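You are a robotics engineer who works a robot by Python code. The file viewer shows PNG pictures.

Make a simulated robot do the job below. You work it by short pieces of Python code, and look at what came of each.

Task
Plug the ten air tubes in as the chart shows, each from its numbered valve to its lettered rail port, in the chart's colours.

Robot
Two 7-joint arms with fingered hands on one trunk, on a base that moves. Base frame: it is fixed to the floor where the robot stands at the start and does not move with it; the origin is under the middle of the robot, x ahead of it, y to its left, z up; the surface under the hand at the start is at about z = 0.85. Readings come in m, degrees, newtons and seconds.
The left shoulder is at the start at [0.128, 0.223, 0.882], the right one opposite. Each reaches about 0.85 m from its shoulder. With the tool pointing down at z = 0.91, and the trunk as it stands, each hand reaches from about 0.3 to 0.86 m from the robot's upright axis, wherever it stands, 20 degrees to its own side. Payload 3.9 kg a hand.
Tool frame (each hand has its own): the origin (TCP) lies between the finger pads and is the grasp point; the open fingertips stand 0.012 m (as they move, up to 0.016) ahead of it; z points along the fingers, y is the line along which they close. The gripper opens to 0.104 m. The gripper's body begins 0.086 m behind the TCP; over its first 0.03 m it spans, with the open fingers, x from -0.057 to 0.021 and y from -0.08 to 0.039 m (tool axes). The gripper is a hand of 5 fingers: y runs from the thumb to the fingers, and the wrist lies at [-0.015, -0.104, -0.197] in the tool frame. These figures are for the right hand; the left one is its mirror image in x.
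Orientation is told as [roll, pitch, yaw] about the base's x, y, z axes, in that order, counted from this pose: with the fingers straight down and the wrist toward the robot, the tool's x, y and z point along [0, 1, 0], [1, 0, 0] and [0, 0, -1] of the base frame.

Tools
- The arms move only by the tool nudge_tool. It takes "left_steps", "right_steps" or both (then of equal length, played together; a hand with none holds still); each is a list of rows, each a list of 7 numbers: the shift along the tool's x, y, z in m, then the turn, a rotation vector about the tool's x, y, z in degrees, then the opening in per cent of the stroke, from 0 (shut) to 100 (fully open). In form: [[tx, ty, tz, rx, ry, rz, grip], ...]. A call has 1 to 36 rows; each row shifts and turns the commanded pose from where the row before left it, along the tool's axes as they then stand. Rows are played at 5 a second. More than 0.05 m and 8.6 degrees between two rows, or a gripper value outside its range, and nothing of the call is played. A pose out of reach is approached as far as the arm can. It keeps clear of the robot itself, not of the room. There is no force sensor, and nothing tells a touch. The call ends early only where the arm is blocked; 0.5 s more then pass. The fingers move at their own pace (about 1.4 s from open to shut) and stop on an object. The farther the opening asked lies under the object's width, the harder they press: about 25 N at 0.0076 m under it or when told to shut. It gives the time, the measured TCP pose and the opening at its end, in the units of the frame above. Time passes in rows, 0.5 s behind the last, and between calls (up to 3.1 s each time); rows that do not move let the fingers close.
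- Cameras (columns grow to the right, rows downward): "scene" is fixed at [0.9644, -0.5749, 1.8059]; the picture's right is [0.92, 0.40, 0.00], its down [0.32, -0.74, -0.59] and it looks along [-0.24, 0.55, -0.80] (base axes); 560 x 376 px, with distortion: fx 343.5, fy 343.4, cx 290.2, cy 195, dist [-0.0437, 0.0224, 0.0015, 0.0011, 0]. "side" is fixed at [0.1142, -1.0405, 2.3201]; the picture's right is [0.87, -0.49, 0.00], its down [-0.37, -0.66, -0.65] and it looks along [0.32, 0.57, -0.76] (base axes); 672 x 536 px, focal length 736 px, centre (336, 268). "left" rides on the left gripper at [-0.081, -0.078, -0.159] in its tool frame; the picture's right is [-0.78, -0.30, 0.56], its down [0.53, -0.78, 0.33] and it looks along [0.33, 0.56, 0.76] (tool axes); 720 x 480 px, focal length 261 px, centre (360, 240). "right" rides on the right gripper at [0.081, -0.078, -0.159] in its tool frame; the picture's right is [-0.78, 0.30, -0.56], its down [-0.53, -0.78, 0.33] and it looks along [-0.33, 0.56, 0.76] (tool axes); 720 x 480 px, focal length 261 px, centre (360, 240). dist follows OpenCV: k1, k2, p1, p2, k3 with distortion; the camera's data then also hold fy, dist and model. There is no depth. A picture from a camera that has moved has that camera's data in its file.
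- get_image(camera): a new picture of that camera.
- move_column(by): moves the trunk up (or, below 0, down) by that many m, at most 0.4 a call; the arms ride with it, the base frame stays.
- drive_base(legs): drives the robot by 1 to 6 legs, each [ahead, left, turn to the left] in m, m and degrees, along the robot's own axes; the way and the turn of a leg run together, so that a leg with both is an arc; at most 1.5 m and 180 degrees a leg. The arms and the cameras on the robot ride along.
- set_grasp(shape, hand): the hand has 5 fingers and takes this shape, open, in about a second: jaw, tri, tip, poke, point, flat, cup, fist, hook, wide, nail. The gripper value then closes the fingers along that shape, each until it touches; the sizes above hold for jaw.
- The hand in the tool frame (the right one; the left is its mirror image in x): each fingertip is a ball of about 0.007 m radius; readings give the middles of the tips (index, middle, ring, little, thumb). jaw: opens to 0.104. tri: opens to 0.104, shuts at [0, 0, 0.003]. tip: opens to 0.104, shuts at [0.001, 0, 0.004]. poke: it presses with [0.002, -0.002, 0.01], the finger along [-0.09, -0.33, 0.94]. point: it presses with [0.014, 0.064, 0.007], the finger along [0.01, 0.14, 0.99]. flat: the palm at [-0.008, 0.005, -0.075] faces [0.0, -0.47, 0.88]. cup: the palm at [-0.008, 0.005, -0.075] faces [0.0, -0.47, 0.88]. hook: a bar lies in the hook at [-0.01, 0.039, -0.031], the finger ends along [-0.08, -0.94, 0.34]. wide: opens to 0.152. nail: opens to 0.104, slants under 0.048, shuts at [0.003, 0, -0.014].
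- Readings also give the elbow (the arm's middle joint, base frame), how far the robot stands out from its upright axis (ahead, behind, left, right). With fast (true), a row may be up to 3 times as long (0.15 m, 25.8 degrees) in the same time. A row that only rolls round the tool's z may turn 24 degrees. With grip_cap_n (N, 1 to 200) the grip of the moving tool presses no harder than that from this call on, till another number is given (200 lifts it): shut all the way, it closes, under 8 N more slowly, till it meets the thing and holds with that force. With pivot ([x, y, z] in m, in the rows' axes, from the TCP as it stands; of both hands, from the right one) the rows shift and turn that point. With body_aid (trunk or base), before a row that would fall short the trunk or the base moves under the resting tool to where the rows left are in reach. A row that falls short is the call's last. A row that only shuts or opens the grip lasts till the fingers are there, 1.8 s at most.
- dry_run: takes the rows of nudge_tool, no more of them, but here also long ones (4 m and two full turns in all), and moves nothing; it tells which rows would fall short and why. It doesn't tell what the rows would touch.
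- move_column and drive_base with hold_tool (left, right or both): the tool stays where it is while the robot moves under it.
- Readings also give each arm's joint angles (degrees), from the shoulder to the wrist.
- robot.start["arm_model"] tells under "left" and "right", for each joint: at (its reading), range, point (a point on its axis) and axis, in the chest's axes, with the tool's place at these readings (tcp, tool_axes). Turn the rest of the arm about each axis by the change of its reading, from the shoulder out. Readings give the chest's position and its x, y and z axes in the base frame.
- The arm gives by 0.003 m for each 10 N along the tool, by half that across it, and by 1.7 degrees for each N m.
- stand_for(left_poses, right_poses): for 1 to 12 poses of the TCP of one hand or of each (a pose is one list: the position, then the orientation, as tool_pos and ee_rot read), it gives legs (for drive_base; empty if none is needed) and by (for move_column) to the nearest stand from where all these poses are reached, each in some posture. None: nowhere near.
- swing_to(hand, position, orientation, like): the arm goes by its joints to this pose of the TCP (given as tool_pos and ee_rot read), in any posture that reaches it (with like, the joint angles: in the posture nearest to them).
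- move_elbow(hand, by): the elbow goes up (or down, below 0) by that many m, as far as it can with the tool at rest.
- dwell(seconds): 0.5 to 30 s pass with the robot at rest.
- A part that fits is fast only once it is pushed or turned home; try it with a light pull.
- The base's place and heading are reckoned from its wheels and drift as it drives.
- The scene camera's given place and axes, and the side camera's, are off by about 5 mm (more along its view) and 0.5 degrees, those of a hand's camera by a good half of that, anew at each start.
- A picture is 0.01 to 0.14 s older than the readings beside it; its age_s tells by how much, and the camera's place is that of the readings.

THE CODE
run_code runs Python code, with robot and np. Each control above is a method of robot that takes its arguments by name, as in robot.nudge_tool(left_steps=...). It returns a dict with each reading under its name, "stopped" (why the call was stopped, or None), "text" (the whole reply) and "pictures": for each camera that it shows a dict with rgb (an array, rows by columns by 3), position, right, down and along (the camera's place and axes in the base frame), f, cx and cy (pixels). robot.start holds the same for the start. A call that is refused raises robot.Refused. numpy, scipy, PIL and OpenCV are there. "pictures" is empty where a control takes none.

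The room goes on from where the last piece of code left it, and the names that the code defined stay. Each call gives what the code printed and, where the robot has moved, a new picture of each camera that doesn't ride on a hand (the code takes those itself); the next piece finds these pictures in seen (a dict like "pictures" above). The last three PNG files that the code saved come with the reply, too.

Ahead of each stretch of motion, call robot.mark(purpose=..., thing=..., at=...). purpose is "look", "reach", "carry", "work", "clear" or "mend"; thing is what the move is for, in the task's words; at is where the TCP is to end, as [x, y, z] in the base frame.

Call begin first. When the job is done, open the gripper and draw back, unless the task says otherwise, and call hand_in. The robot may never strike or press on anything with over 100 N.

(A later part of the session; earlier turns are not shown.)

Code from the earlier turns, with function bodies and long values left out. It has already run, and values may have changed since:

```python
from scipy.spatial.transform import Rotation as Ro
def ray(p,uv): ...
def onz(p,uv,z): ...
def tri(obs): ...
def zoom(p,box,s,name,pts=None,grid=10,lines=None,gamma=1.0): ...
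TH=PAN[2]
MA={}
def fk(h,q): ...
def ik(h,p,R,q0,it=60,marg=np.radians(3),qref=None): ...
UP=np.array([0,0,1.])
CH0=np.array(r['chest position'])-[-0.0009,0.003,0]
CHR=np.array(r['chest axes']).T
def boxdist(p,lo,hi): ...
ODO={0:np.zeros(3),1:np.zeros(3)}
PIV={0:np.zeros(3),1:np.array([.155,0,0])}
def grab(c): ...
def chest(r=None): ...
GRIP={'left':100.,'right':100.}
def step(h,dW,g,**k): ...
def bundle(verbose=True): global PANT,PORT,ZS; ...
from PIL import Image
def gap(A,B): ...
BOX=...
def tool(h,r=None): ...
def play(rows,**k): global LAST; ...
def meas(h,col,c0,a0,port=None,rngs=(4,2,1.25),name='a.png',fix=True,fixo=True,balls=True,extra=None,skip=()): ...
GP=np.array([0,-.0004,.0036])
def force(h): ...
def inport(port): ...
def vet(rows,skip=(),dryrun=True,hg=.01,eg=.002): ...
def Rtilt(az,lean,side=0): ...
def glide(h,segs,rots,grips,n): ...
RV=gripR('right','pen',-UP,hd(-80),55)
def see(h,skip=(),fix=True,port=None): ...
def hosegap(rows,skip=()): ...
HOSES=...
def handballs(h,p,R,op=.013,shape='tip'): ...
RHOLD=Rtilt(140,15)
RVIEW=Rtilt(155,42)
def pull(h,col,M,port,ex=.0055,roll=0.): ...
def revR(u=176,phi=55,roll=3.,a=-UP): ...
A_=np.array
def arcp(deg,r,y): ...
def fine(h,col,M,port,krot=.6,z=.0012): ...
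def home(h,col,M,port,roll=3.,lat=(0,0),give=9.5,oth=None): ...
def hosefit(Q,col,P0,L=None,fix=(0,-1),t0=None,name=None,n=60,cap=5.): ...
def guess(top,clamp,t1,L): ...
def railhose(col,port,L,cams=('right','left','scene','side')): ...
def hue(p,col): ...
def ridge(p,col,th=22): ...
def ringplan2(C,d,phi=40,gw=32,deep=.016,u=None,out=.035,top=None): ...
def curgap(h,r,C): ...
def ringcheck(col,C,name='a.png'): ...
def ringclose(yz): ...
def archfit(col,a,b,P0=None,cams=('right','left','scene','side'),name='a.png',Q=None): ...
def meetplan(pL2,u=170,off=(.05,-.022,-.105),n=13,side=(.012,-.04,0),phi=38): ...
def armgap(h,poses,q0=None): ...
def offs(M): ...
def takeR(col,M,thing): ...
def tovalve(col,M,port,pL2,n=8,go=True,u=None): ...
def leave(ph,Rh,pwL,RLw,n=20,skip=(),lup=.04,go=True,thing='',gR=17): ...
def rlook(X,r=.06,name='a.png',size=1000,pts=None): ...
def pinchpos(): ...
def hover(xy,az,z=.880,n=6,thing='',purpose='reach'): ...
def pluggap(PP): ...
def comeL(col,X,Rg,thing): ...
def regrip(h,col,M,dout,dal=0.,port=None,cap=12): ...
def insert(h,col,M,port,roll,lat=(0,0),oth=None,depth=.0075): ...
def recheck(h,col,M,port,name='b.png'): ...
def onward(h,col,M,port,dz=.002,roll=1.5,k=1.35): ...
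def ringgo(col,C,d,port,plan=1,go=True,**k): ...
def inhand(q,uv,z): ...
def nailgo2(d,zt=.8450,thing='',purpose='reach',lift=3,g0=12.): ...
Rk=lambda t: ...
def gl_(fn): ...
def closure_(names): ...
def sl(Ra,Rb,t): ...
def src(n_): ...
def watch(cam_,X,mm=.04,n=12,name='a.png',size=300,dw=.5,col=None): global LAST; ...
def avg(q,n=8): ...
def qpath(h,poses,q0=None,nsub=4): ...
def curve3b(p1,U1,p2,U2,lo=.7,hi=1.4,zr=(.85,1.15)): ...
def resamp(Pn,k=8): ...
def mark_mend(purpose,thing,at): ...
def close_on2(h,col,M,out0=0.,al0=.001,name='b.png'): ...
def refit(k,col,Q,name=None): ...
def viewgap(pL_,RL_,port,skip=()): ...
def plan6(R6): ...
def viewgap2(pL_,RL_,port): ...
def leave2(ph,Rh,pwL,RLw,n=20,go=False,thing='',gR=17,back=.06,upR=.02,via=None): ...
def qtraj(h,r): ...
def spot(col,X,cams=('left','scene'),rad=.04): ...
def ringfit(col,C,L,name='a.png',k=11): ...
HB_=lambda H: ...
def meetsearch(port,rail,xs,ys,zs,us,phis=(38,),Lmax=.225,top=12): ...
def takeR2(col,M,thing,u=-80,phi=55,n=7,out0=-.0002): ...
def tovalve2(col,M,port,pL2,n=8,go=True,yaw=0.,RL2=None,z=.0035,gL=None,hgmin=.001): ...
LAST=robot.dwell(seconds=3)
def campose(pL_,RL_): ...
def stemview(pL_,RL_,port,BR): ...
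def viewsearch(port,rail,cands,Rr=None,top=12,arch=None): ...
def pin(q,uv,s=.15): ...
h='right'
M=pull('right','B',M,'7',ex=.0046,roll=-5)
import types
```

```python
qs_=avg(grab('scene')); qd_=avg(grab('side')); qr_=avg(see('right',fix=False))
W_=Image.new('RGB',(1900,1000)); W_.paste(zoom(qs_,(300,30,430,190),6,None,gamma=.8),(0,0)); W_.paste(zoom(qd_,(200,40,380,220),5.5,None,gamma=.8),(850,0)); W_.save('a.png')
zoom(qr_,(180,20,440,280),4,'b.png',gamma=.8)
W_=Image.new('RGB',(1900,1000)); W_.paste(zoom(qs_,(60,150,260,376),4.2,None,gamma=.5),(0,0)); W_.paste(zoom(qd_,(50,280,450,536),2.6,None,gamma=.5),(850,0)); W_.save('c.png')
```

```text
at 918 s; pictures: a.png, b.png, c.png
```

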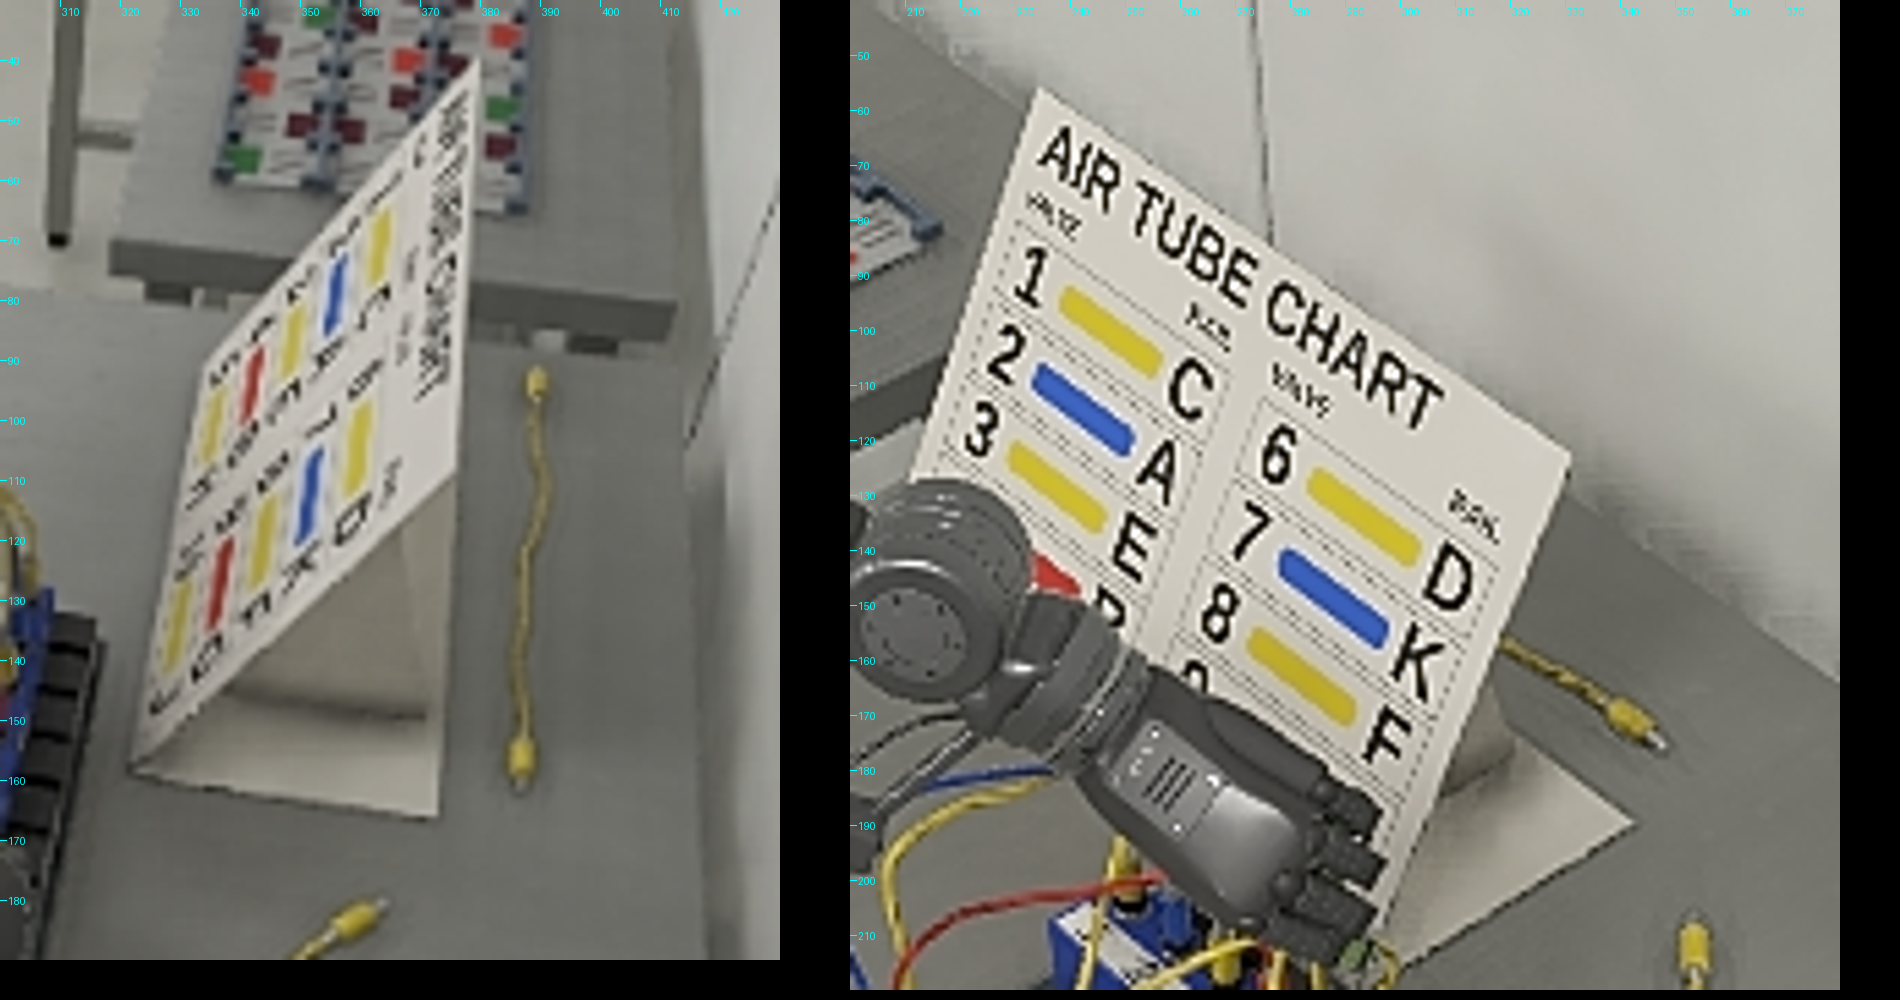

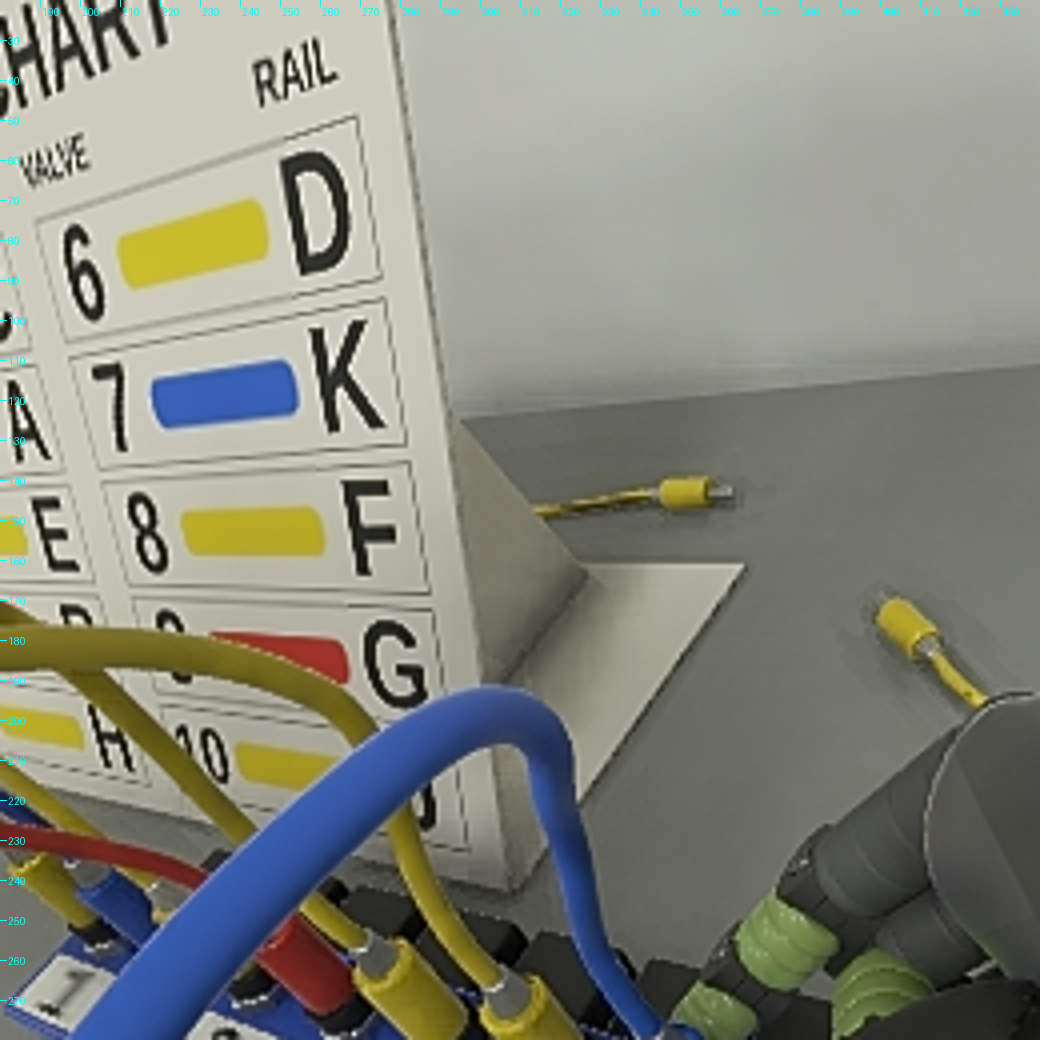

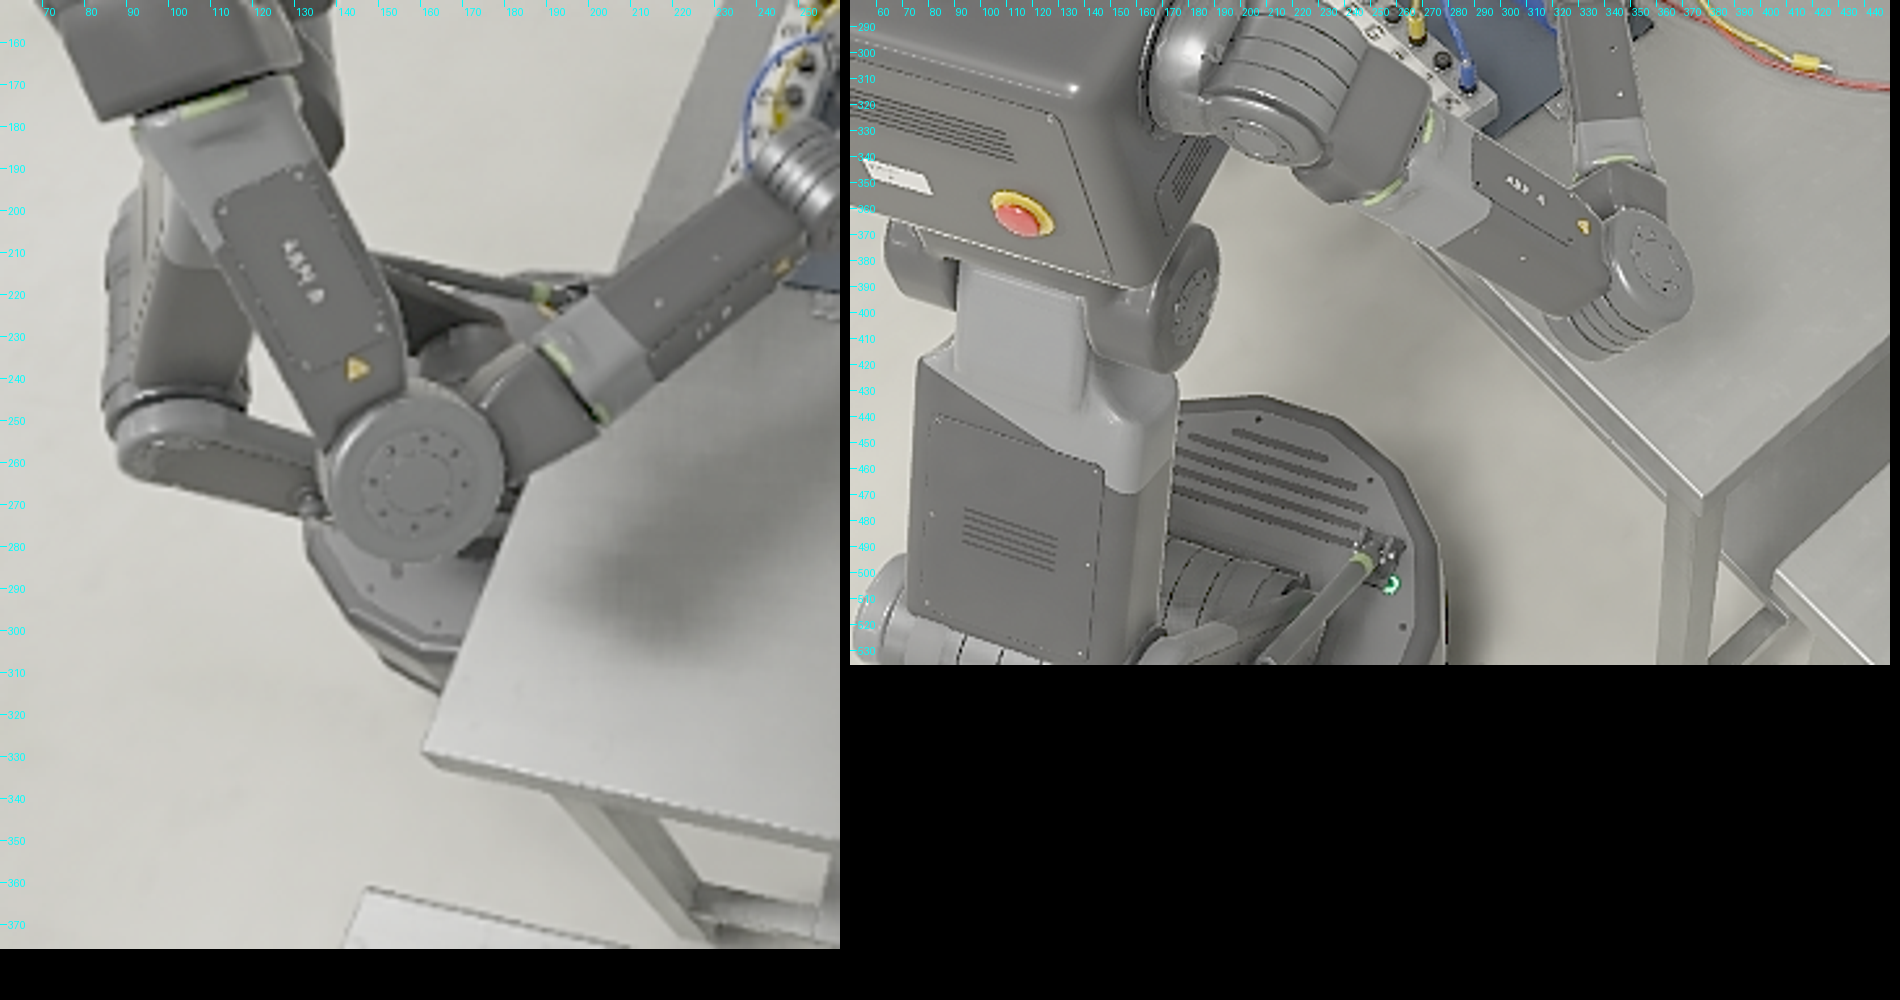

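```python
for nm,obs in {'top right':[(qs_,(376.2,108.3)),(qd_,(330.7,123))],'top left':[(qs_,(379.5,39.5)),(qd_,(234,56))],'plate corner':[(qs_,(373,166.2)),(qd_,(342.3,189.3)),(qr_,(366.3,161))],'bottom right':[(qs_,(321.5,158.5)),(qr_,(308,242.5))],
  'gusset foot':[(qs_,(371,149.3)),(qr_,(327,163)),(qd_,(320.5,178))],'b plug':[(qs_,(386.8,156.2)),(qd_,(341.6,170.3)),(qr_,(351,142.8))],'b ferrule':[(qr_,(342,143.5)),(qd_,(337,167.2))]}.items():
    X_,r_=tri(obs); print(nm,X_.round(3),r_.round(1))
print([onz(qs_,uv,.8545).round(3).tolist() for uv in [(386.8,151),(386.5,147),(386.3,143),(387,138),(387.3,132),(388,121),(390.5,110),(389.2,94)]])
print('gusset edge',[ (lambda d:(qs_['position']+d*(.2-qs_['position'][1])/d[1]).round(3).tolist())(ray(qs_,uv)) for uv in [(371,149),(366.5,117)]])
for n_ in ['chestT','reach','fk']: print(src(n_) or '')
print({k:np.degrees(MA['right'][k]).round() for k in('lo','hi')})
print(onz(qd_,(375.5,535),0),[onz(qd_,uv,.2).round(3) for uv in [(203,432),(258,459),(277,510)]])
```

```text
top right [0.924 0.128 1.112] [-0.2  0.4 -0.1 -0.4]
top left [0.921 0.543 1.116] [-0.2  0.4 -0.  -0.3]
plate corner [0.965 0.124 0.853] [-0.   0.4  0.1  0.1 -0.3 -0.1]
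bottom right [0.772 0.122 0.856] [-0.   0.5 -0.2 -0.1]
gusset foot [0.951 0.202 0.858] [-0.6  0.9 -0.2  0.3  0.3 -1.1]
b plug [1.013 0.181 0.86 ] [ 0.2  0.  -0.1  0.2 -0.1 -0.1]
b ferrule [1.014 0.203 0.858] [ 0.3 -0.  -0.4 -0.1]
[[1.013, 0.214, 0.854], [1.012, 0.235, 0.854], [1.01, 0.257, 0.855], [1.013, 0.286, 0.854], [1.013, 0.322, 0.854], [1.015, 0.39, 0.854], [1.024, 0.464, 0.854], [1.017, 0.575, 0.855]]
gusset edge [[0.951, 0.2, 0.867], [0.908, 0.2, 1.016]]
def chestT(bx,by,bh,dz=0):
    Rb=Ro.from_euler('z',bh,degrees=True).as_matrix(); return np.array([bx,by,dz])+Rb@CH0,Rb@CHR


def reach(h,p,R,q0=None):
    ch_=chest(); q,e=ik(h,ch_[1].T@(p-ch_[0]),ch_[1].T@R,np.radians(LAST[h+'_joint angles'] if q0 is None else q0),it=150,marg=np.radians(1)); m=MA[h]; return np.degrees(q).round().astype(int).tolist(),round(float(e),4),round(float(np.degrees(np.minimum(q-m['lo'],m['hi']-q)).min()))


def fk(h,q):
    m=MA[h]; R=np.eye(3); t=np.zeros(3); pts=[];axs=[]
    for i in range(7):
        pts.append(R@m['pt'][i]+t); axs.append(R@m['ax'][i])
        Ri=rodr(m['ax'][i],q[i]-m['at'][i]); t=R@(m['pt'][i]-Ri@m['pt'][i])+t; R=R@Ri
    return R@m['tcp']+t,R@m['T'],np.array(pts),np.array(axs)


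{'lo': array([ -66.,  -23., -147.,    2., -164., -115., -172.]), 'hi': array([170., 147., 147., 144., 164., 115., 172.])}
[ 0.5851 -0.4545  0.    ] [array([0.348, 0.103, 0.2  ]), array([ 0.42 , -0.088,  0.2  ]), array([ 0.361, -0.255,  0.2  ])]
at 918 s; pictures: none, as the robot has not moved
```

```python
ch_=chest(); Rb=Ro.from_euler('z',30,degrees=True).as_matrix(); print(Rb.T@(ch_[0]-[.16,-.1,0]),CH0,(Rb.T@ch_[1]).round(3),CHR.round(3))
# chart as a point cloud
u_,v_=np.meshgrid(np.linspace(0,1,40),np.linspace(0,.25,32)); CHP=np.c_[.772+.152*u_.ravel(),.122+.005*u_.ravel()+v_.ravel(),.856+.257*u_.ravel()]
u_,v_=np.meshgrid(np.linspace(.772,.965,26),np.linspace(.123,.4,30)); CHP=np.r_[CHP,np.c_[u_.ravel(),v_.ravel(),np.full(u_.size,.857)]]
g_=[(x,.2,z) for z in np.arange(.857,1.07,.008) for x in np.linspace(.772+(z-.856)*.591,.953-(z-.857)*.285,14)]; CHP=np.r_[CHP,g_]
from scipy.spatial import cKDTree
CHT=cKDTree(CHP)
def chartgap(B): return float((CHT.query(B[:,:3])[0]-B[:,3]).min()-.002)
def armballs(h,q,ch_):
    p,R,pts,_=fk(h,q); L=[]
    for a,b,r_,ts in [(pts[1],pts[3],.055,np.linspace(.3,1,6)),(pts[3],pts[5],.047,np.linspace(0,1,9))]:
        for t in ts: L.append([*(ch_[1]@(a+(b-a)*t)+ch_[0]),r_])
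    return np.array(L)
ALLH=lambda: np.concatenate([HB_(H) for H in HOSES.values()])
def envgap2(B): return min([(boxdist(B[:,:3],np.array(lo),np.array(hi))-B[:,3]).min() for lo,hi in BOX[1:]])
res=[]; AH=ALLH()
poses=[]
for tgt,nm in ((A_([1.013,.211,.857]),'hose'),(A_([1.013,.181,.857]),'plug')):
  for az in (75,90,105):
    for lean in (20,30,40):
        R_=Rtilt(az,lean); p_=tgt-R_@[.003,0,-.012]; B=handballs('right',p_+UP*.012,R_,.017); cg=chartgap(B); poses.append((nm,az,lean,p_,R_,cg)); print(nm,az,lean,round(cg,3),(p_+R_@[-.015,-.104,-.197]).round(3),round((B[:,2]-B[:,3])[25:].min()-.85,3))
```

```text
[-0.032   0.0027  1.2693] [-0.0185 -0.0025  1.1914] [[ 1.     0.006  0.002]
 [-0.006  1.    -0.001]
 [-0.002  0.002  1.   ]] [[ 1.     0.     0.029]
 [ 0.     1.     0.   ]
 [-0.029  0.     1.   ]]
hose 75 20 -0.036 [0.892 0.16  1.025] 0.023
hose 75 30 -0.035 [0.885 0.134 1.008] 0.016
hose 75 40 -0.024 [0.878 0.11  0.987] 0.006
hose 90 20 -0.022 [0.909 0.131 1.025] 0.023
hose 90 30 -0.007 [0.909 0.103 1.008] 0.016
hose 90 40 0.014 [0.909 0.078 0.987] 0.006
hose 105 20 0.003 [0.933 0.107 1.025] 0.023
hose 105 30 0.013 [0.941 0.08  1.008] 0.016
hose 105 40 0.021 [0.947 0.056 0.987] 0.006
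plug 75 20 -0.036 [0.892 0.13  1.025] 0.023
plug 75 30 -0.022 [0.885 0.104 1.008] 0.016
plug 75 40 0.001 [0.878 0.08  0.987] 0.006
plug 90 20 -0.012 [0.909 0.101 1.025] 0.023
plug 90 30 0.015 [0.909 0.073 1.008] 0.016
plug 90 40 0.019 [0.909 0.048 0.987] 0.006
plug 105 20 0.007 [0.933 0.077 1.025] 0.023
plug 105 30 0.021 [0.941 0.05  1.008] 0.016
plug 105 40 0.021 [0.947 0.026 0.987] 0.006
at 918 s; pictures: none, as the robot has not moved
```

```python
CH1=Rb.T@(ch_[0]-[.16,-.1,0]); CHR1=Rb.T@ch_[1]
def chestV(bx,by,bh):
    R_=Ro.from_euler('z',bh,degrees=True).as_matrix(); return A_([bx,by,0])+R_@CH1,R_@CHR1
def ikV(h,cv,p,R,q0):
    q,e=ik(h,cv[1].T@(p-cv[0]),cv[1].T@R,q0,it=120,marg=np.radians(2)); return q,e
qs0=np.radians([6,66,-22,109,33,-107,126])
tg=A_([1.013,.181,.857])
for az,lean in ((90,30),(90,38),(82,36)):
  R_=Rtilt(az,lean); p_=tg-R_@[.003,0,-.012]; print(az,lean,round(chartgap(handballs('right',p_+UP*.012,R_,.024)),3))
  for bx in (.2,.25):
    for bh in (45,60,75,90):
      for by in (-.15,-.1,-.05,0,.05):
        cv=chestV(bx,by,bh); q,e=ikV('right',cv,p_,R_,np.radians([50,40,-40,60,60,-70,60]))
        if e<.001:
            Ab=armballs('right',q,cv); print('  ',bx,by,bh,np.degrees(q).round().astype(int).tolist(),'chart',round(chartgap(Ab),3),'hoses',round(gap(Ab,AH),3),'elbow',Ab[5,:3].round(2))
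```

```text
90 30 0.015
   0.2 -0.05 60 [48, 40, -36, 27, 50, -27, 51] chart 0.017 hoses -0.001 elbow [ 0.67 -0.09  1.11]
   0.2 0 60 [38, 49, -35, 41, 51, -28, 56] chart 0.017 hoses 0.001 elbow [ 0.68 -0.1   1.1 ]
   0.2 0.05 60 [30, 56, -34, 48, 57, -26, 57] chart 0.017 hoses 0.007 elbow [ 0.68 -0.1   1.11]
   0.2 -0.15 75 [43, 48, -34, 26, 47, -26, 63] chart 0.017 hoses 0.019 elbow [ 0.69 -0.1   1.11]
   0.2 -0.1 75 [29, 57, -31, 42, 47, -27, 73] chart 0.017 hoses 0.036 elbow [ 0.7  -0.12  1.11]
   0.2 -0.05 75 [18, 65, -31, 51, 50, -24, 81] chart 0.017 hoses 0.049 elbow [ 0.71 -0.12  1.13]
   0.2 0 75 [5, 72, -29, 57, 51, -18, 88] chart 0.017 hoses 0.064 elbow [ 0.72 -0.11  1.16]
   0.2 0.05 75 [-4, 80, -36, 61, 42, -9, 111] chart 0.017 hoses 0.092 elbow [ 0.73 -0.08  1.2 ]
   0.2 -0.15 90 [8, 73, -35, 47, 53, -19, 98] chart 0.017 hoses 0.077 elbow [ 0.73 -0.12  1.16]
   0.2 -0.1 90 [8, 83, -59, 55, 31, -10, 141] chart 0.017 hoses 0.106 elbow [ 0.74 -0.08  1.21]
   0.2 -0.05 90 [-43, 84, -12, 60, 2, -8, 170] chart 0.017 hoses 0.11 elbow [ 0.75 -0.06  1.23]
   0.25 -0.05 45 [58, 21, -43, 20, 42, -26, 52] chart 0.017 hoses 0.006 elbow [ 0.67 -0.09  1.11]
   0.25 0 45 [49, 32, -42, 39, 40, -31, 59] chart 0.017 hoses 0.003 elbow [ 0.68 -0.11  1.09]
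   0.25 0.05 45 [42, 39, -40, 49, 42, -32, 59] chart 0.017 hoses 0.001 elbow [ 0.68 -0.11  1.08]
   0.25 -0.15 60 [55, 29, -41, 20, 34, -27, 67] chart 0.017 hoses 0.028 elbow [ 0.7  -0.11  1.11]
   0.25 -0.1 60 [44, 40, -39, 42, 32, -33, 75] chart 0.017 hoses 0.044 elbow [ 0.71 -0.14  1.09]
   0.25 -0.05 60 [35, 48, -36, 53, 33, -34, 78] chart 0.017 hoses 0.044 elbow [ 0.72 -0.15  1.09]
   0.25 0 60 [27, 55, -34, 61, 36, -33, 81] chart 0.017 hoses 0.044 elbow [ 0.72 -0.15  1.1 ]
   0.25 0.05 60 [18, 61, -31, 67, 39, -29, 82] chart 0.017 hoses 0.045 elbow [ 0.72 -0.14  1.11]
   0.25 -0.15 75 [30, 55, -34, 52, 31, -34, 91] chart 0.017 hoses 0.077 elbow [ 0.75 -0.16  1.1 ]
   0.25 -0.1 75 [18, 62, -30, 61, 32, -33, 97] chart 0.017 hoses 0.08 elbow [ 0.76 -0.16  1.12]
   0.25 -0.05 75 [6, 70, -29, 68, 32, -28, 107] chart 0.017 hoses 0.087 elbow [ 0.77 -0.15  1.15]
   0.25 0 75 [-6, 78, -30, 73, 25, -22, 125] chart 0.017 hoses 0.105 elbow [ 0.77 -0.13  1.19]
   0.25 0.05 75 [-1, 88, -51, 76, -2, -17, 166] chart 0.017 hoses 0.126 elbow [ 0.78 -0.08  1.24]
   0.25 -0.15 90 [-4, 79, -33, 64, 29, -24, 131] chart 0.017 hoses 0.119 elbow [ 0.79 -0.14  1.19]
   0.25 -0.1 90 [4, 88, -60, 71, 9, -20, 168] chart 0.017 hoses 0.136 elbow [ 0.8  -0.09  1.24]
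90 38 0.017
   0.2 -0.05 60 [45, 41, -33, 27, 64, -21, 42] chart 0.038 hoses -0.004 elbow [ 0.67 -0.1   1.1 ]
   0.2 0 60 [35, 49, -33, 39, 65, -21, 48] chart 0.038 hoses 0.0 elbow [ 0.67 -0.11  1.1 ]
   0.2 0.05 60 [27, 56, -32, 46, 72, -19, 47] chart 0.038 hoses 0.004 elbow [ 0.67 -0.1   1.1 ]
   0.2 -0.15 75 [39, 49, -33, 27, 57, -19, 59] chart 0.038 hoses 0.022 elbow [ 0.69 -0.12  1.11]
   0.2 -0.1 75 [26, 58, -31, 42, 54, -18, 72] chart 0.038 hoses 0.039 elbow [ 0.7  -0.13  1.11]
   0.2 -0.05 75 [16, 66, -35, 50, 54, -13, 85] chart 0.038 hoses 0.053 elbow [ 0.71 -0.13  1.14]
   0.2 0 75 [3, 72, -33, 55, 49, -7, 98] chart 0.038 hoses 0.066 elbow [ 0.72 -0.11  1.16]
   0.2 0.05 75 [-14, 76, -23, 59, 16, -2, 136] chart 0.038 hoses 0.078 elbow [ 0.72 -0.09  1.18]
   0.2 -0.15 90 [6, 73, -39, 46, 38, -9, 121] chart 0.038 hoses 0.08 elbow [ 0.73 -0.12  1.16]
   0.2 -0.1 90 [-17, 78, -27, 54, -3, -7, 169] chart 0.038 hoses 0.094 elbow [ 0.74 -0.1   1.19]
   0.2 0.05 90 [125, 126, -144, 62, 91, -9, 42] chart 0.038 hoses 0.043 elbow [ 0.69 -0.09  1.15]
   0.25 -0.05 45 [54, 23, -40, 22, 53, -20, 44] chart 0.038 hoses 0.002 elbow [ 0.67 -0.1   1.1 ]
   0.25 0 45 [46, 32, -38, 39, 49, -24, 53] chart 0.038 hoses 0.005 elbow [ 0.68 -0.12  1.08]
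   0.25 0.05 45 [39, 39, -36, 48, 52, -25, 53] chart 0.038 hoses 0.0 elbow [ 0.67 -0.12  1.08]
   0.25 -0.15 60 [51, 31, -38, 25, 38, -21, 67] chart 0.038 hoses 0.034 elbow [ 0.7  -0.13  1.1 ]
   0.25 -0.1 60 [40, 40, -35, 43, 35, -26, 75] chart 0.038 hoses 0.048 elbow [ 0.71 -0.16  1.08]
   0.25 -0.05 60 [31, 47, -32, 53, 36, -26, 78] chart 0.038 hoses 0.046 elbow [ 0.71 -0.16  1.08]
   0.25 0 60 [23, 54, -29, 60, 39, -24, 80] chart 0.038 hoses 0.043 elbow [ 0.71 -0.16  1.09]
   0.25 0.05 60 [14, 60, -27, 65, 43, -20, 82] chart 0.038 hoses 0.042 elbow [ 0.71 -0.15  1.11]
   0.25 -0.15 75 [24, 54, -28, 52, 29, -26, 95] chart 0.038 hoses 0.081 elbow [ 0.74 -0.18  1.09]
   0.25 -0.1 75 [12, 61, -25, 61, 28, -24, 103] chart 0.038 hoses 0.08 elbow [ 0.75 -0.18  1.11]
   0.25 -0.05 75 [-2, 67, -19, 67, 25, -21, 113] chart 0.038 hoses 0.081 elbow [ 0.76 -0.17  1.13]
   0.25 0 75 [-16, 74, -17, 72, 11, -16, 138] chart 0.038 hoses 0.093 elbow [ 0.76 -0.14  1.17]
   0.25 0.05 75 [-38, 78, -5, 74, -15, -13, 170] chart 0.038 hoses 0.107 elbow [ 0.77 -0.11  1.2 ]
   0.25 -0.15 90 [-7, 79, -35, 64, 7, -19, 160] chart 0.038 hoses 0.12 elbow [ 0.79 -0.14  1.19]
   0.25 -0.1 90 [-42, 78, -2, 70, -4, -18, 169] chart 0.038 hoses 0.117 elbow [ 0.79 -0.13  1.2 ]
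   0.25 0.05 90 [113, 127, -145, 77, 4, -8, 137] chart 0.038 hoses 0.087 elbow [ 0.74 -0.11  1.18]
82 36 0.01
   0.2 0.05 45 [52, 31, -37, 24, 52, -22, 48] chart 0.012 hoses -0.011 elbow [ 0.64 -0.05  1.1 ]
   0.2 -0.05 60 [43, 41, -35, 34, 35, -25, 76] chart 0.012 hoses -0.006 elbow [ 0.67 -0.1   1.09]
   0.2 0 60 [34, 49, -32, 45, 37, -26, 79] chart 0.012 hoses -0.002 elbow [ 0.67 -0.11  1.09]
   0.2 0.05 60 [25, 56, -30, 52, 41, -24, 81] chart 0.012 hoses 0.002 elbow [ 0.67 -0.11  1.1 ]
   0.2 -0.15 75 [38, 49, -33, 33, 31, -26, 89] chart 0.012 hoses 0.02 elbow [ 0.69 -0.12  1.1 ]
   0.2 -0.1 75 [25, 56, -28, 46, 31, -27, 96] chart 0.012 hoses 0.034 elbow [ 0.7  -0.13  1.1 ]
   0.2 -0.05 75 [13, 64, -28, 55, 32, -24, 106] chart 0.012 hoses 0.046 elbow [ 0.71 -0.13  1.13]
   0.2 0 75 [0, 71, -25, 60, 29, -20, 117] chart 0.012 hoses 0.059 elbow [ 0.71 -0.12  1.15]
   0.2 0.05 75 [-7, 80, -34, 64, 8, -13, 154] chart 0.012 hoses 0.083 elbow [ 0.72 -0.08  1.2 ]
   0.2 -0.15 90 [3, 72, -30, 50, 31, -22, 126] chart 0.012 hoses 0.074 elbow [ 0.73 -0.13  1.16]
   0.2 -0.1 90 [4, 82, -55, 58, 11, -17, 169] chart 0.012 hoses 0.097 elbow [ 0.74 -0.08  1.21]
   0.25 -0.05 45 [53, 23, -42, 29, 26, -26, 78] chart 0.012 hoses -0.001 elbow [ 0.67 -0.11  1.09]
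   0.25 0 45 [45, 32, -40, 44, 27, -30, 79] chart 0.012 hoses 0.001 elbow [ 0.67 -0.12  1.08]
   0.25 0.05 45 [38, 39, -37, 53, 30, -31, 78] chart 0.012 hoses -0.003 elbow [ 0.67 -0.12  1.07]
   0.25 -0.15 60 [51, 30, -39, 28, 19, -28, 91] chart 0.012 hoses 0.028 elbow [ 0.69 -0.13  1.1 ]
   0.25 -0.1 60 [40, 39, -36, 46, 19, -33, 94] chart 0.012 hoses 0.039 elbow [ 0.71 -0.15  1.08]
   0.25 -0.05 60 [32, 47, -33, 57, 21, -34, 97] chart 0.012 hoses 0.041 elbow [ 0.71 -0.15  1.08]
   0.25 0 60 [23, 53, -30, 64, 23, -33, 99] chart 0.012 hoses 0.039 elbow [ 0.71 -0.15  1.09]
   0.25 0.05 60 [14, 59, -26, 69, 25, -30, 101] chart 0.012 hoses 0.036 elbow [ 0.71 -0.15  1.1 ]
   0.25 -0.15 75 [26, 53, -30, 55, 19, -36, 109] chart 0.012 hoses 0.07 elbow [ 0.74 -0.17  1.09]
   0.25 -0.1 75 [15, 60, -27, 64, 20, -35, 115] chart 0.012 hoses 0.075 elbow [ 0.75 -0.17  1.11]
   0.25 -0.05 75 [2, 67, -23, 71, 18, -32, 125] chart 0.012 hoses 0.079 elbow [ 0.76 -0.16  1.13]
   0.25 0 75 [-11, 75, -22, 75, 12, -27, 142] chart 0.012 hoses 0.095 elbow [ 0.77 -0.14  1.18]
   0.25 0.05 75 [-30, 83, -18, 79, -4, -23, 170] chart 0.012 hoses 0.115 elbow [ 0.78 -0.09  1.22]
   0.25 -0.15 90 [-5, 78, -32, 67, 17, -30, 151] chart 0.012 hoses 0.115 elbow [ 0.79 -0.14  1.19]
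   0.25 -0.1 90 [-33, 83, -16, 73, 7, -28, 170] chart 0.012 hoses 0.124 elbow [ 0.8  -0.11  1.22]
at 918 s; pictures: none, as the robot has not moved
```

```python
ST3=(.23,-.10,72); ST4=(.16,-.176,30)
P1,R1=A_([.86,-.11,.985]),Rtilt(90,38)
XP=A_([.475,.006,1.0]); RLw=revR(175); pwL=XP-RLw@GP-RLw[:,2]*.048+A_([0,.076,0])
g0=GRIP['right']; GRIP['right']=100; n=16
def plan_out():
    pL,RL=tool('left'); d=pwL-pL; pa,Ra=tool('right'); b=-Ra[:,2]*.06*A_([1,1,.6])+UP*.015
    return {'right':glide('right',[(b,0,7,3.5),(P1-pa-b,4,n-4,5)],[(R1,3,n-3,4)],[(3,100),(n-3,24),(n,24)],n),
      'left':glide('left',[(A_([d[0],0,0]),0,11,4),(A_([0,d[1],0]),4,n-4,4),(UP*d[2],n-9,9,4)],[(RLw,0,n-2,5)],[(1,24),(5,24),(n,45)],n)}
rows=plan_out(); ok=vet(rows); hg=hosegap(rows); qs=qtraj('right',rows['right']); GRIP['right']=g0
print(qtraj('left',rows['left']).round()[::2])
# the base's way with the right tool held
q=np.radians(qs[-1])
def sweepbase(S0,S1,p,R,q,m=8):
    for t in np.linspace(0,1,m+1)[1:]:
        cv=chestV(*(A_(S0)*(1-t)+A_(S1)*t)); q,e=ikV('right',cv,p,R,q); Ab=armballs('right',q,cv); print('  ',np.degrees(q).round().astype(int).tolist(),round(e,4),'hoses',round(gap(Ab,AH),3),'elbow',Ab[5,:3].round(2))
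    return q
q=sweepbase((.16,-.1,30),ST3,P1,R1,q)
Rp=Rtilt(90,35); pp=tg-Rp@[.003,0,-.012]; cv=chestV(*ST3)
def sweeptool(cv,poses,q,m=3):
    for (pa,Ra),(pb,Rb_) in zip(poses[:-1],poses[1:]):
        for t in np.linspace(0,1,m+1)[1:]:
            p,R=pa+(pb-pa)*t,sl(Ra,Rb_,t); q,e=ikV('right',cv,p,R,q); Ab=armballs('right',q,cv); B=handballs('right',p+UP*.012,R,.024)
        print('  ',p.round(3),np.degrees(q).round().astype(int).tolist(),round(e,4),'hoses',round(gap(np.r_[Ab,B],AH),3),'chart',round(chartgap(np.r_[Ab,B]),3),'elbow',Ab[5,:3].round(2))
    return q
LIFT=[(pp,Rp),(pp+A_([0,-.02,.04]),Rp),(A_([1.01,.06,.97]),Rtilt(90,25)),(A_([.99,-.03,1.08]),Rtilt(92,15)),(A_([.95,-.12,1.19]),Rtilt(95,15)),(A_([.88,-.2,1.29]),Rtilt(105,15)),(A_([.78,-.25,1.33]),Rtilt(120,15))]
q=sweeptool(cv,[(P1,R1),(A_([.98,.02,.93]),Rp),(pp+A_([0,-.01,.04]),Rp)]+LIFT,q)
q=sweepbase(ST3,ST4,*LIFT[-1],q)
```

```text
16 rows; hands gap 0.04 at 0 env {'right': (0.006, 0), 'left': (0.123, 15)}
  right margin 36.0 joint 4 jump 4.0 min|q6| 29.0 err 0.0002 end [35, 48, -27, 82, 53, -48, 54] row max 0.023 2.2
  left margin 5.0 joint 4 jump 9.0 min|q6| 8.0 err 0.0001 end [85, 56, -113, 133, 53, -8, -47] row max 0.031 1.9
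  hoses {'right': (0.029, 0, '7'), 'left': (0.026, 0, '5')}
[[  90.   10.  -89.   88.   99.  -40.  -64.]
 [  91.   14.  -91.   97.   93.  -36.  -56.]
 [  93.   21.  -95.  112.   79.  -32.  -40.]
 [  91.   30.  -94.  127.   63.  -32.  -28.]
 [  87.   41.  -95.  137.   54.  -31.  -27.]
 [  83.   50.  -99.  139.   50.  -23.  -34.]
 [  82.   54. -106.  136.   51.  -14.  -43.]
 [  85.   56. -112.  133.   53.   -9.  -47.]]
   [25, 57, -21, 89, 53, -45, 61] 0.0002 hoses 0.167 elbow [ 0.53 -0.45  1.11]
   [11, 67, -14, 95, 53, -40, 70] 0.0 hoses 0.167 elbow [ 0.55 -0.47  1.14]
   [-17, 78, 3, 101, 50, -31, 86] 0.0 hoses 0.167 elbow [ 0.58 -0.48  1.2 ]
   [-45, 70, 32, 106, 49, -33, 83] 0.0 hoses 0.167 elbow [ 0.57 -0.48  1.19]
   [-52, 59, 44, 111, 49, -37, 77] 0.0 hoses 0.167 elbow [ 0.56 -0.48  1.16]
   [-58, 50, 52, 114, 50, -38, 74] 0.0002 hoses 0.167 elbow [ 0.56 -0.47  1.15]
   [-64, 41, 58, 117, 52, -38, 71] 0.0001 hoses 0.167 elbow [ 0.55 -0.47  1.15]
   [-64, 30, 63, 120, 55, -40, 64] 0.0 hoses 0.167 elbow [ 0.54 -0.45  1.14]
   [0.98 0.02 0.93] [-35, 56, 35, 89, 44, -39, 74] 0.0 hoses 0.144 chart 0.111 elbow [ 0.68 -0.33  1.12]
   [1.013 0.175 0.885] [16, 54, -8, 61, 35, -36, 76] 0.0 hoses 0.063 chart -0.003 elbow [ 0.71 -0.18  1.09]
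   [1.013 0.185 0.845] [21, 49, -11, 52, 34, -31, 73] 0.0 hoses 0.036 chart 0.017 elbow [ 0.7  -0.15  1.07]
   [1.013 0.165 0.885] [14, 55, -7, 62, 36, -36, 76] 0.0 hoses 0.071 chart -0.003 elbow [ 0.72 -0.19  1.09]
   [1.01 0.06 0.97] [-28, 75, 22, 83, 49, -46, 81] 0.0001 hoses 0.164 chart 0.057 elbow [ 0.74 -0.28  1.19]
   [ 0.99 -0.03  1.08] [-44, 67, 63, 96, 52, -75, 59] 0.0001 hoses 0.175 chart 0.156 elbow [ 0.71 -0.33  1.18]
   [ 0.95 -0.12  1.19] [-44, 62, 91, 103, 58, -97, 42] 0.0 hoses 0.177 chart 0.253 elbow [ 0.69 -0.35  1.17]
   [ 0.88 -0.2   1.29] [-62, 62, 126, 101, 75, -113, 30] 0.0002 hoses 0.196 chart 0.362 elbow [ 0.68 -0.38  1.21]
   [ 0.78 -0.25  1.33] [-64, 49, 138, 109, 98, -113, 23] 0.041 hoses 0.204 chart 0.439 elbow [ 0.62 -0.43  1.19]
   [-64, 59, 134, 108, 96, -113, 25] 0.0261 hoses 0.226 elbow [ 0.63 -0.44  1.21]
   [-64, 69, 130, 105, 94, -113, 28] 0.01 hoses 0.249 elbow [ 0.63 -0.46  1.23]
   [-64, 77, 125, 102, 93, -111, 29] 0.0001 hoses 0.274 elbow [ 0.63 -0.47  1.25]
   [-64, 84, 118, 99, 93, -105, 29] 0.0001 hoses 0.299 elbow [ 0.61 -0.5   1.27]
   [-64, 92, 113, 95, 93, -99, 29] 0.0 hoses 0.325 elbow [ 0.6  -0.51  1.29]
   [-64, 100, 108, 91, 93, -94, 28] 0.0001 hoses 0.35 elbow [ 0.58 -0.52  1.31]
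   [-64, 109, 103, 85, 94, -89, 26] 0.0 hoses 0.374 elbow [ 0.56 -0.53  1.33]
   [-64, 118, 99, 79, 96, -84, 24] 0.0001 hoses 0.398 elbow [ 0.54 -0.53  1.35]
at 918 s; pictures: scene, side
```

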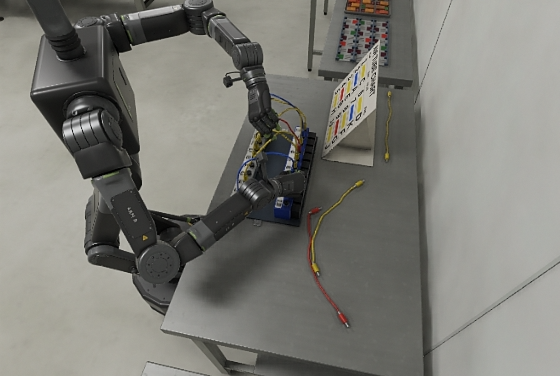

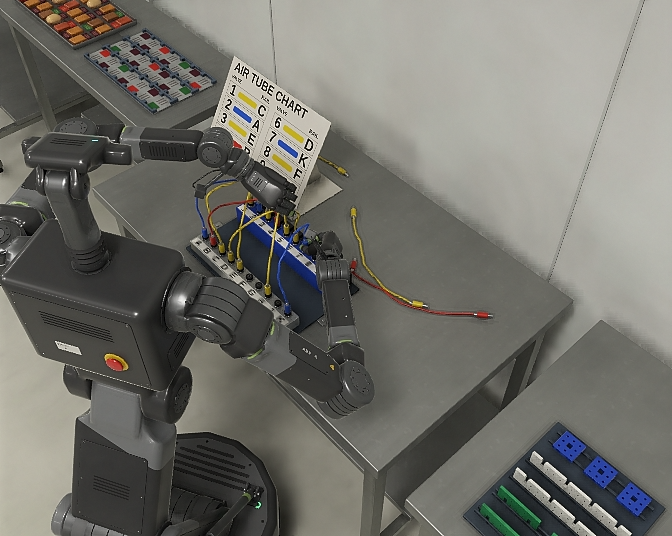

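```python
def trialY6(ST3,P1,R1,LIFT):
    q=np.radians(LAST['right_joint angles']); cv0=chestV(.16,-.1,30); pa,Ra=tool('right')
    q=sweeptool(cv0,[(pa,Ra),(pa+A_([.01,-.05,.035]),Ra),(P1,R1)],q,m=5)
    q=sweepbase((.16,-.1,30),ST3,P1,R1,q,m=4); cv=chestV(*ST3); print(' reach')
    q=sweeptool(cv,[(P1,R1),(A_([.99,.06,.91]),Rp),(pp+A_([0,-.025,.035]),Rp)]+LIFT,q); print(' back')
    q=sweepbase(ST3,ST4,*LIFT[-1],q,m=4)
    q=sweeptool(chestV(*ST4),[LIFT[-1],(A_([.65,-.08,1.36]),sl(LIFT[-1][1],RHOLD,.5)),(A_([.52,-.045,1.36]),RHOLD)],q)
Rp=Rtilt(92,36); pp=tg-Rp@[.003,0,-.012]
LIFT=[(pp,Rp),(pp+A_([0,-.035,.04]),Rp),(A_([1.01,.09,.99]),Rtilt(92,36,-5)),(A_([1.0,.06,1.12]),Rtilt(92,36,-12)),(A_([.98,.04,1.25]),Rtilt(95,36,-20)),(A_([.90,.0,1.32]),Rtilt(100,32,-15)),(A_([.82,-.04,1.34]),Rtilt(110,28,-10))]
print(Rtilt(92,36,-20).round(2))
trialY6((.25,-.03,58),A_([.88,-.03,.985]),Rtilt(92,38),LIFT)
```

```text
[[-0.23  0.94  0.26]
 [ 0.8   0.03  0.6 ]
 [ 0.55  0.34 -0.76]]
   [ 0.703 -0.085  0.974] [5, 57, -18, 107, 61, -27, 61] 0.0 hoses 0.04 chart 0.22 elbow [ 0.44 -0.51  1.08]
   [ 0.88  -0.03   0.985] [46, 37, -33, 70, 49, -49, 52] 0.0001 hoses 0.123 chart 0.144 elbow [ 0.54 -0.35  1.09]
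   [32, 52, -26, 85, 49, -48, 63] 0.0 hoses 0.127 elbow [ 0.57 -0.38  1.1 ]
   [10, 68, -15, 98, 49, -41, 77] 0.0 hoses 0.128 elbow [ 0.6  -0.41  1.14]
   [-37, 71, 25, 108, 46, -36, 86] 0.0 hoses 0.128 elbow [ 0.61 -0.42  1.18]
   [-54, 54, 47, 116, 48, -39, 76] 0.0 hoses 0.128 elbow [ 0.6  -0.41  1.15]
 reach
   [0.99 0.06 0.91] [-2, 71, -14, 82, 47, -26, 83] 0.0 hoses 0.138 chart 0.074 elbow [ 0.71 -0.29  1.16]
   [1.013 0.161 0.881] [26, 52, -25, 63, 42, -32, 70] 0.0001 hoses 0.067 chart 0.001 elbow [ 0.71 -0.19  1.09]
   [1.013 0.186 0.846] [31, 46, -28, 53, 41, -28, 67] 0.0 hoses 0.034 chart 0.017 elbow [ 0.7  -0.15  1.08]
   [1.013 0.151 0.886] [24, 54, -25, 65, 43, -33, 71] 0.0 hoses 0.075 chart -0.0 elbow [ 0.71 -0.2   1.1 ]
   [1.01 0.09 0.99] [7, 74, -14, 86, 45, -34, 83] 0.0001 hoses 0.151 chart 0.07 elbow [ 0.72 -0.28  1.17]
   [1.   0.06 1.12] [10, 105, -28, 99, 42, -25, 113] 0.0001 hoses 0.211 chart 0.079 elbow [ 0.71 -0.31  1.34]
   [0.98 0.04 1.25] [17, 125, -33, 105, 50, -17, 113] 0.0001 hoses 0.244 chart 0.159 elbow [ 0.65 -0.32  1.44]
   [0.9  0.   1.32] [31, 138, -35, 112, 107, -23, 62] 0.0 hoses 0.265 chart 0.241 elbow [ 0.57 -0.36  1.48]
   [ 0.82 -0.04  1.34] [50, 139, -35, 116, 122, -44, 42] 0.0 hoses 0.262 chart 0.29 elbow [ 0.54 -0.41  1.43]
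 back
   [27, 130, -16, 110, 118, -40, 48] 0.0 hoses 0.297 elbow [ 0.55 -0.42  1.46]
   [-1, 130, 7, 100, 119, -36, 49] 0.0 hoses 0.333 elbow [ 0.55 -0.43  1.48]
   [-23, 138, 26, 87, 125, -34, 45] 0.0 hoses 0.368 elbow [ 0.54 -0.42  1.49]
   [-45, 145, 51, 70, 119, -40, 44] 0.0 hoses 0.396 elbow [ 0.54 -0.42  1.45]
   [ 0.65 -0.08  1.36] [-27, 135, 51, 99, 120, -51, 45] 0.0 hoses 0.294 chart 0.404 elbow [ 0.49 -0.5   1.48]
   [ 0.52  -0.045  1.36 ] [-24, 143, 60, 106, 128, -56, 44] 0.0 hoses 0.305 chart 0.481 elbow [ 0.47 -0.47  1.51]
at 918 s; pictures: none, as the robot has not moved
```

```python
def sweeptool(cv,poses,q,m=3,quiet=False):
    for (pa,Ra),(pb,Rb_) in zip(poses[:-1],poses[1:]):
        hg=cg=9
        for t in np.linspace(0,1,m+1)[1:]:
            p,R=pa+(pb-pa)*t,sl(Ra,Rb_,t); q,e=ikV('right',cv,p,R,q); Ab=armballs('right',q,cv); B=handballs('right',p,R,.024); hg=min(hg,gap(np.r_[Ab,B],AH)); cg=min(cg,chartgap(np.r_[Ab,B]))
        if not quiet: print('  ',p.round(3),np.degrees(q).round().astype(int).tolist(),round(e,4),'hoses',round(hg,3),'chart',round(cg,3),'elbow',Ab[5,:3].round(2))
    return q
def trialY6(ST3,P1,R1,LIFT,hold=True):
    q=np.radians(LAST['right_joint angles']); cv0=chestV(.16,-.1,30); pa,Ra=tool('right')
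    q=sweeptool(cv0,[(pa,Ra),(pa+A_([.01,-.05,.035]),Ra),(P1,R1)],q,m=5,quiet=True)
    q=sweepbase((.16,-.1,30),ST3,P1,R1,q,m=3); cv=chestV(*ST3); print(' reach')
    q=sweeptool(cv,[(P1,R1),(A_([1.0,.06,.905]),Rp),(pp+A_([0,-.035,.022]),Rp)]+LIFT,q); print(' back')
    q=sweepbase(ST3,ST4,*LIFT[-1],q,m=3)
    q=sweeptool(chestV(*ST4),[LIFT[-1],(A_([.65,-.08,1.36]),sl(LIFT[-1][1],RHOLD,.5)),(A_([.52,-.045,1.36]),RHOLD),(A_([.72,-.09,1.2]),RVIEW),(A_([.72,-.16,1.03]),RV),(A_([.692,-.07,.945]),RV)],q,m=5)
Rp=Rtilt(97,39); pp=A_([1.013,.179,.858])-Rp@GP; B=handballs('right',pp,Rp,.024); print(pp,(B[:,2]-B[:,3])[25:].min()-.85,chartgap(B))
LIFT=[(pp,Rp),(pp+A_([0,-.04,.02]),Rp),(A_([1.005,.06,.96]),Rtilt(95,28)),(A_([.99,.03,1.08]),Rtilt(95,15)),(A_([.96,.02,1.2]),Rtilt(100,10)),(A_([.90,.0,1.30]),Rtilt(110,12)),(A_([.82,-.03,1.34]),Rtilt(120,15))]
trialY6((.25,-.03,58),A_([.90,-.02,.975]),Rtilt(95,36),LIFT)
```

```text
[1.0137 0.1768 0.8608] 0.009785417883727776 0.019016100697913624
   [33, 54, -28, 82, 54, -45, 57] 0.0 hoses 0.135 elbow [ 0.59 -0.37  1.11]
   [-2, 80, -14, 98, 52, -30, 83] 0.0001 hoses 0.138 elbow [ 0.64 -0.4   1.2 ]
   [34, 106, -76, 110, -2, -16, 156] 0.0 hoses 0.138 elbow [ 0.69 -0.35  1.33]
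 reach
   [1.    0.06  0.905] [42, 80, -76, 75, 58, -6, 89] 0.0002 hoses 0.145 chart 0.07 elbow [ 0.74 -0.27  1.22]
   [1.014 0.142 0.883] [51, 66, -79, 62, 64, -10, 81] 0.0 hoses 0.122 chart 0.025 elbow [ 0.75 -0.2   1.18]
   [1.014 0.177 0.861] [52, 59, -81, 54, 66, -9, 79] 0.0001 hoses 0.095 chart 0.019 elbow [ 0.75 -0.16  1.16]
   [1.014 0.137 0.881] [51, 67, -80, 62, 64, -9, 81] 0.0 hoses 0.104 chart 0.021 elbow [ 0.75 -0.2   1.18]
   [1.005 0.06  0.96 ] [53, 84, -75, 83, 59, -28, 82] 0.0 hoses 0.143 chart 0.03 elbow [ 0.74 -0.28  1.24]
   [0.99 0.03 1.08] [66, 89, -66, 93, 63, -60, 68] 0.0 hoses 0.182 chart 0.078 elbow [ 0.73 -0.3   1.27]
   [0.96 0.02 1.2 ] [77, 87, -54, 95, 67, -84, 55] 0.0 hoses 0.188 chart 0.098 elbow [ 0.73 -0.29  1.27]
   [0.9 0.  1.3] [88, 87, -45, 98, 75, -100, 45] 0.0 hoses 0.19 chart 0.153 elbow [ 0.73 -0.29  1.28]
   [ 0.82 -0.03  1.34] [94, 91, -39, 105, 89, -106, 44] 0.0 hoses 0.192 chart 0.228 elbow [ 0.72 -0.31  1.28]
 back
   [92, 67, -41, 93, 77, -105, 42] 0.0 hoses 0.233 elbow [ 0.7  -0.32  1.29]
   [96, 45, -46, 75, 69, -99, 35] 0.0 hoses 0.273 elbow [ 0.66 -0.32  1.31]
   [102, 22, -51, 45, 65, -89, 24] 0.0001 hoses 0.307 elbow [ 0.59 -0.31  1.35]
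   [ 0.65 -0.08  1.36] [96, 36, -43, 91, 78, -105, 45] 0.0 hoses 0.278 chart 0.292 elbow [ 0.6  -0.39  1.31]
   [ 0.52  -0.045  1.36 ] [97, 28, -41, 106, 86, -107, 60] 0.0 hoses 0.278 chart 0.408 elbow [ 0.6  -0.35  1.32]
   [ 0.72 -0.09  1.2 ] [69, 37, -31, 66, 99, -93, 4] 0.0 hoses 0.146 chart 0.266 elbow [ 0.59 -0.4   1.19]
   [ 0.72 -0.16  1.03] [11, 59, -16, 109, 65, -35, 62] 0.0 hoses 0.086 chart 0.266 elbow [ 0.46 -0.58  1.1 ]
   [ 0.692 -0.07   0.945] [14, 39, -25, 103, 43, -35, 66] 0.0 hoses 0.029 chart 0.201 elbow [ 0.44 -0.5   1.02]
at 918 s; pictures: none, as the robot has not moved
```

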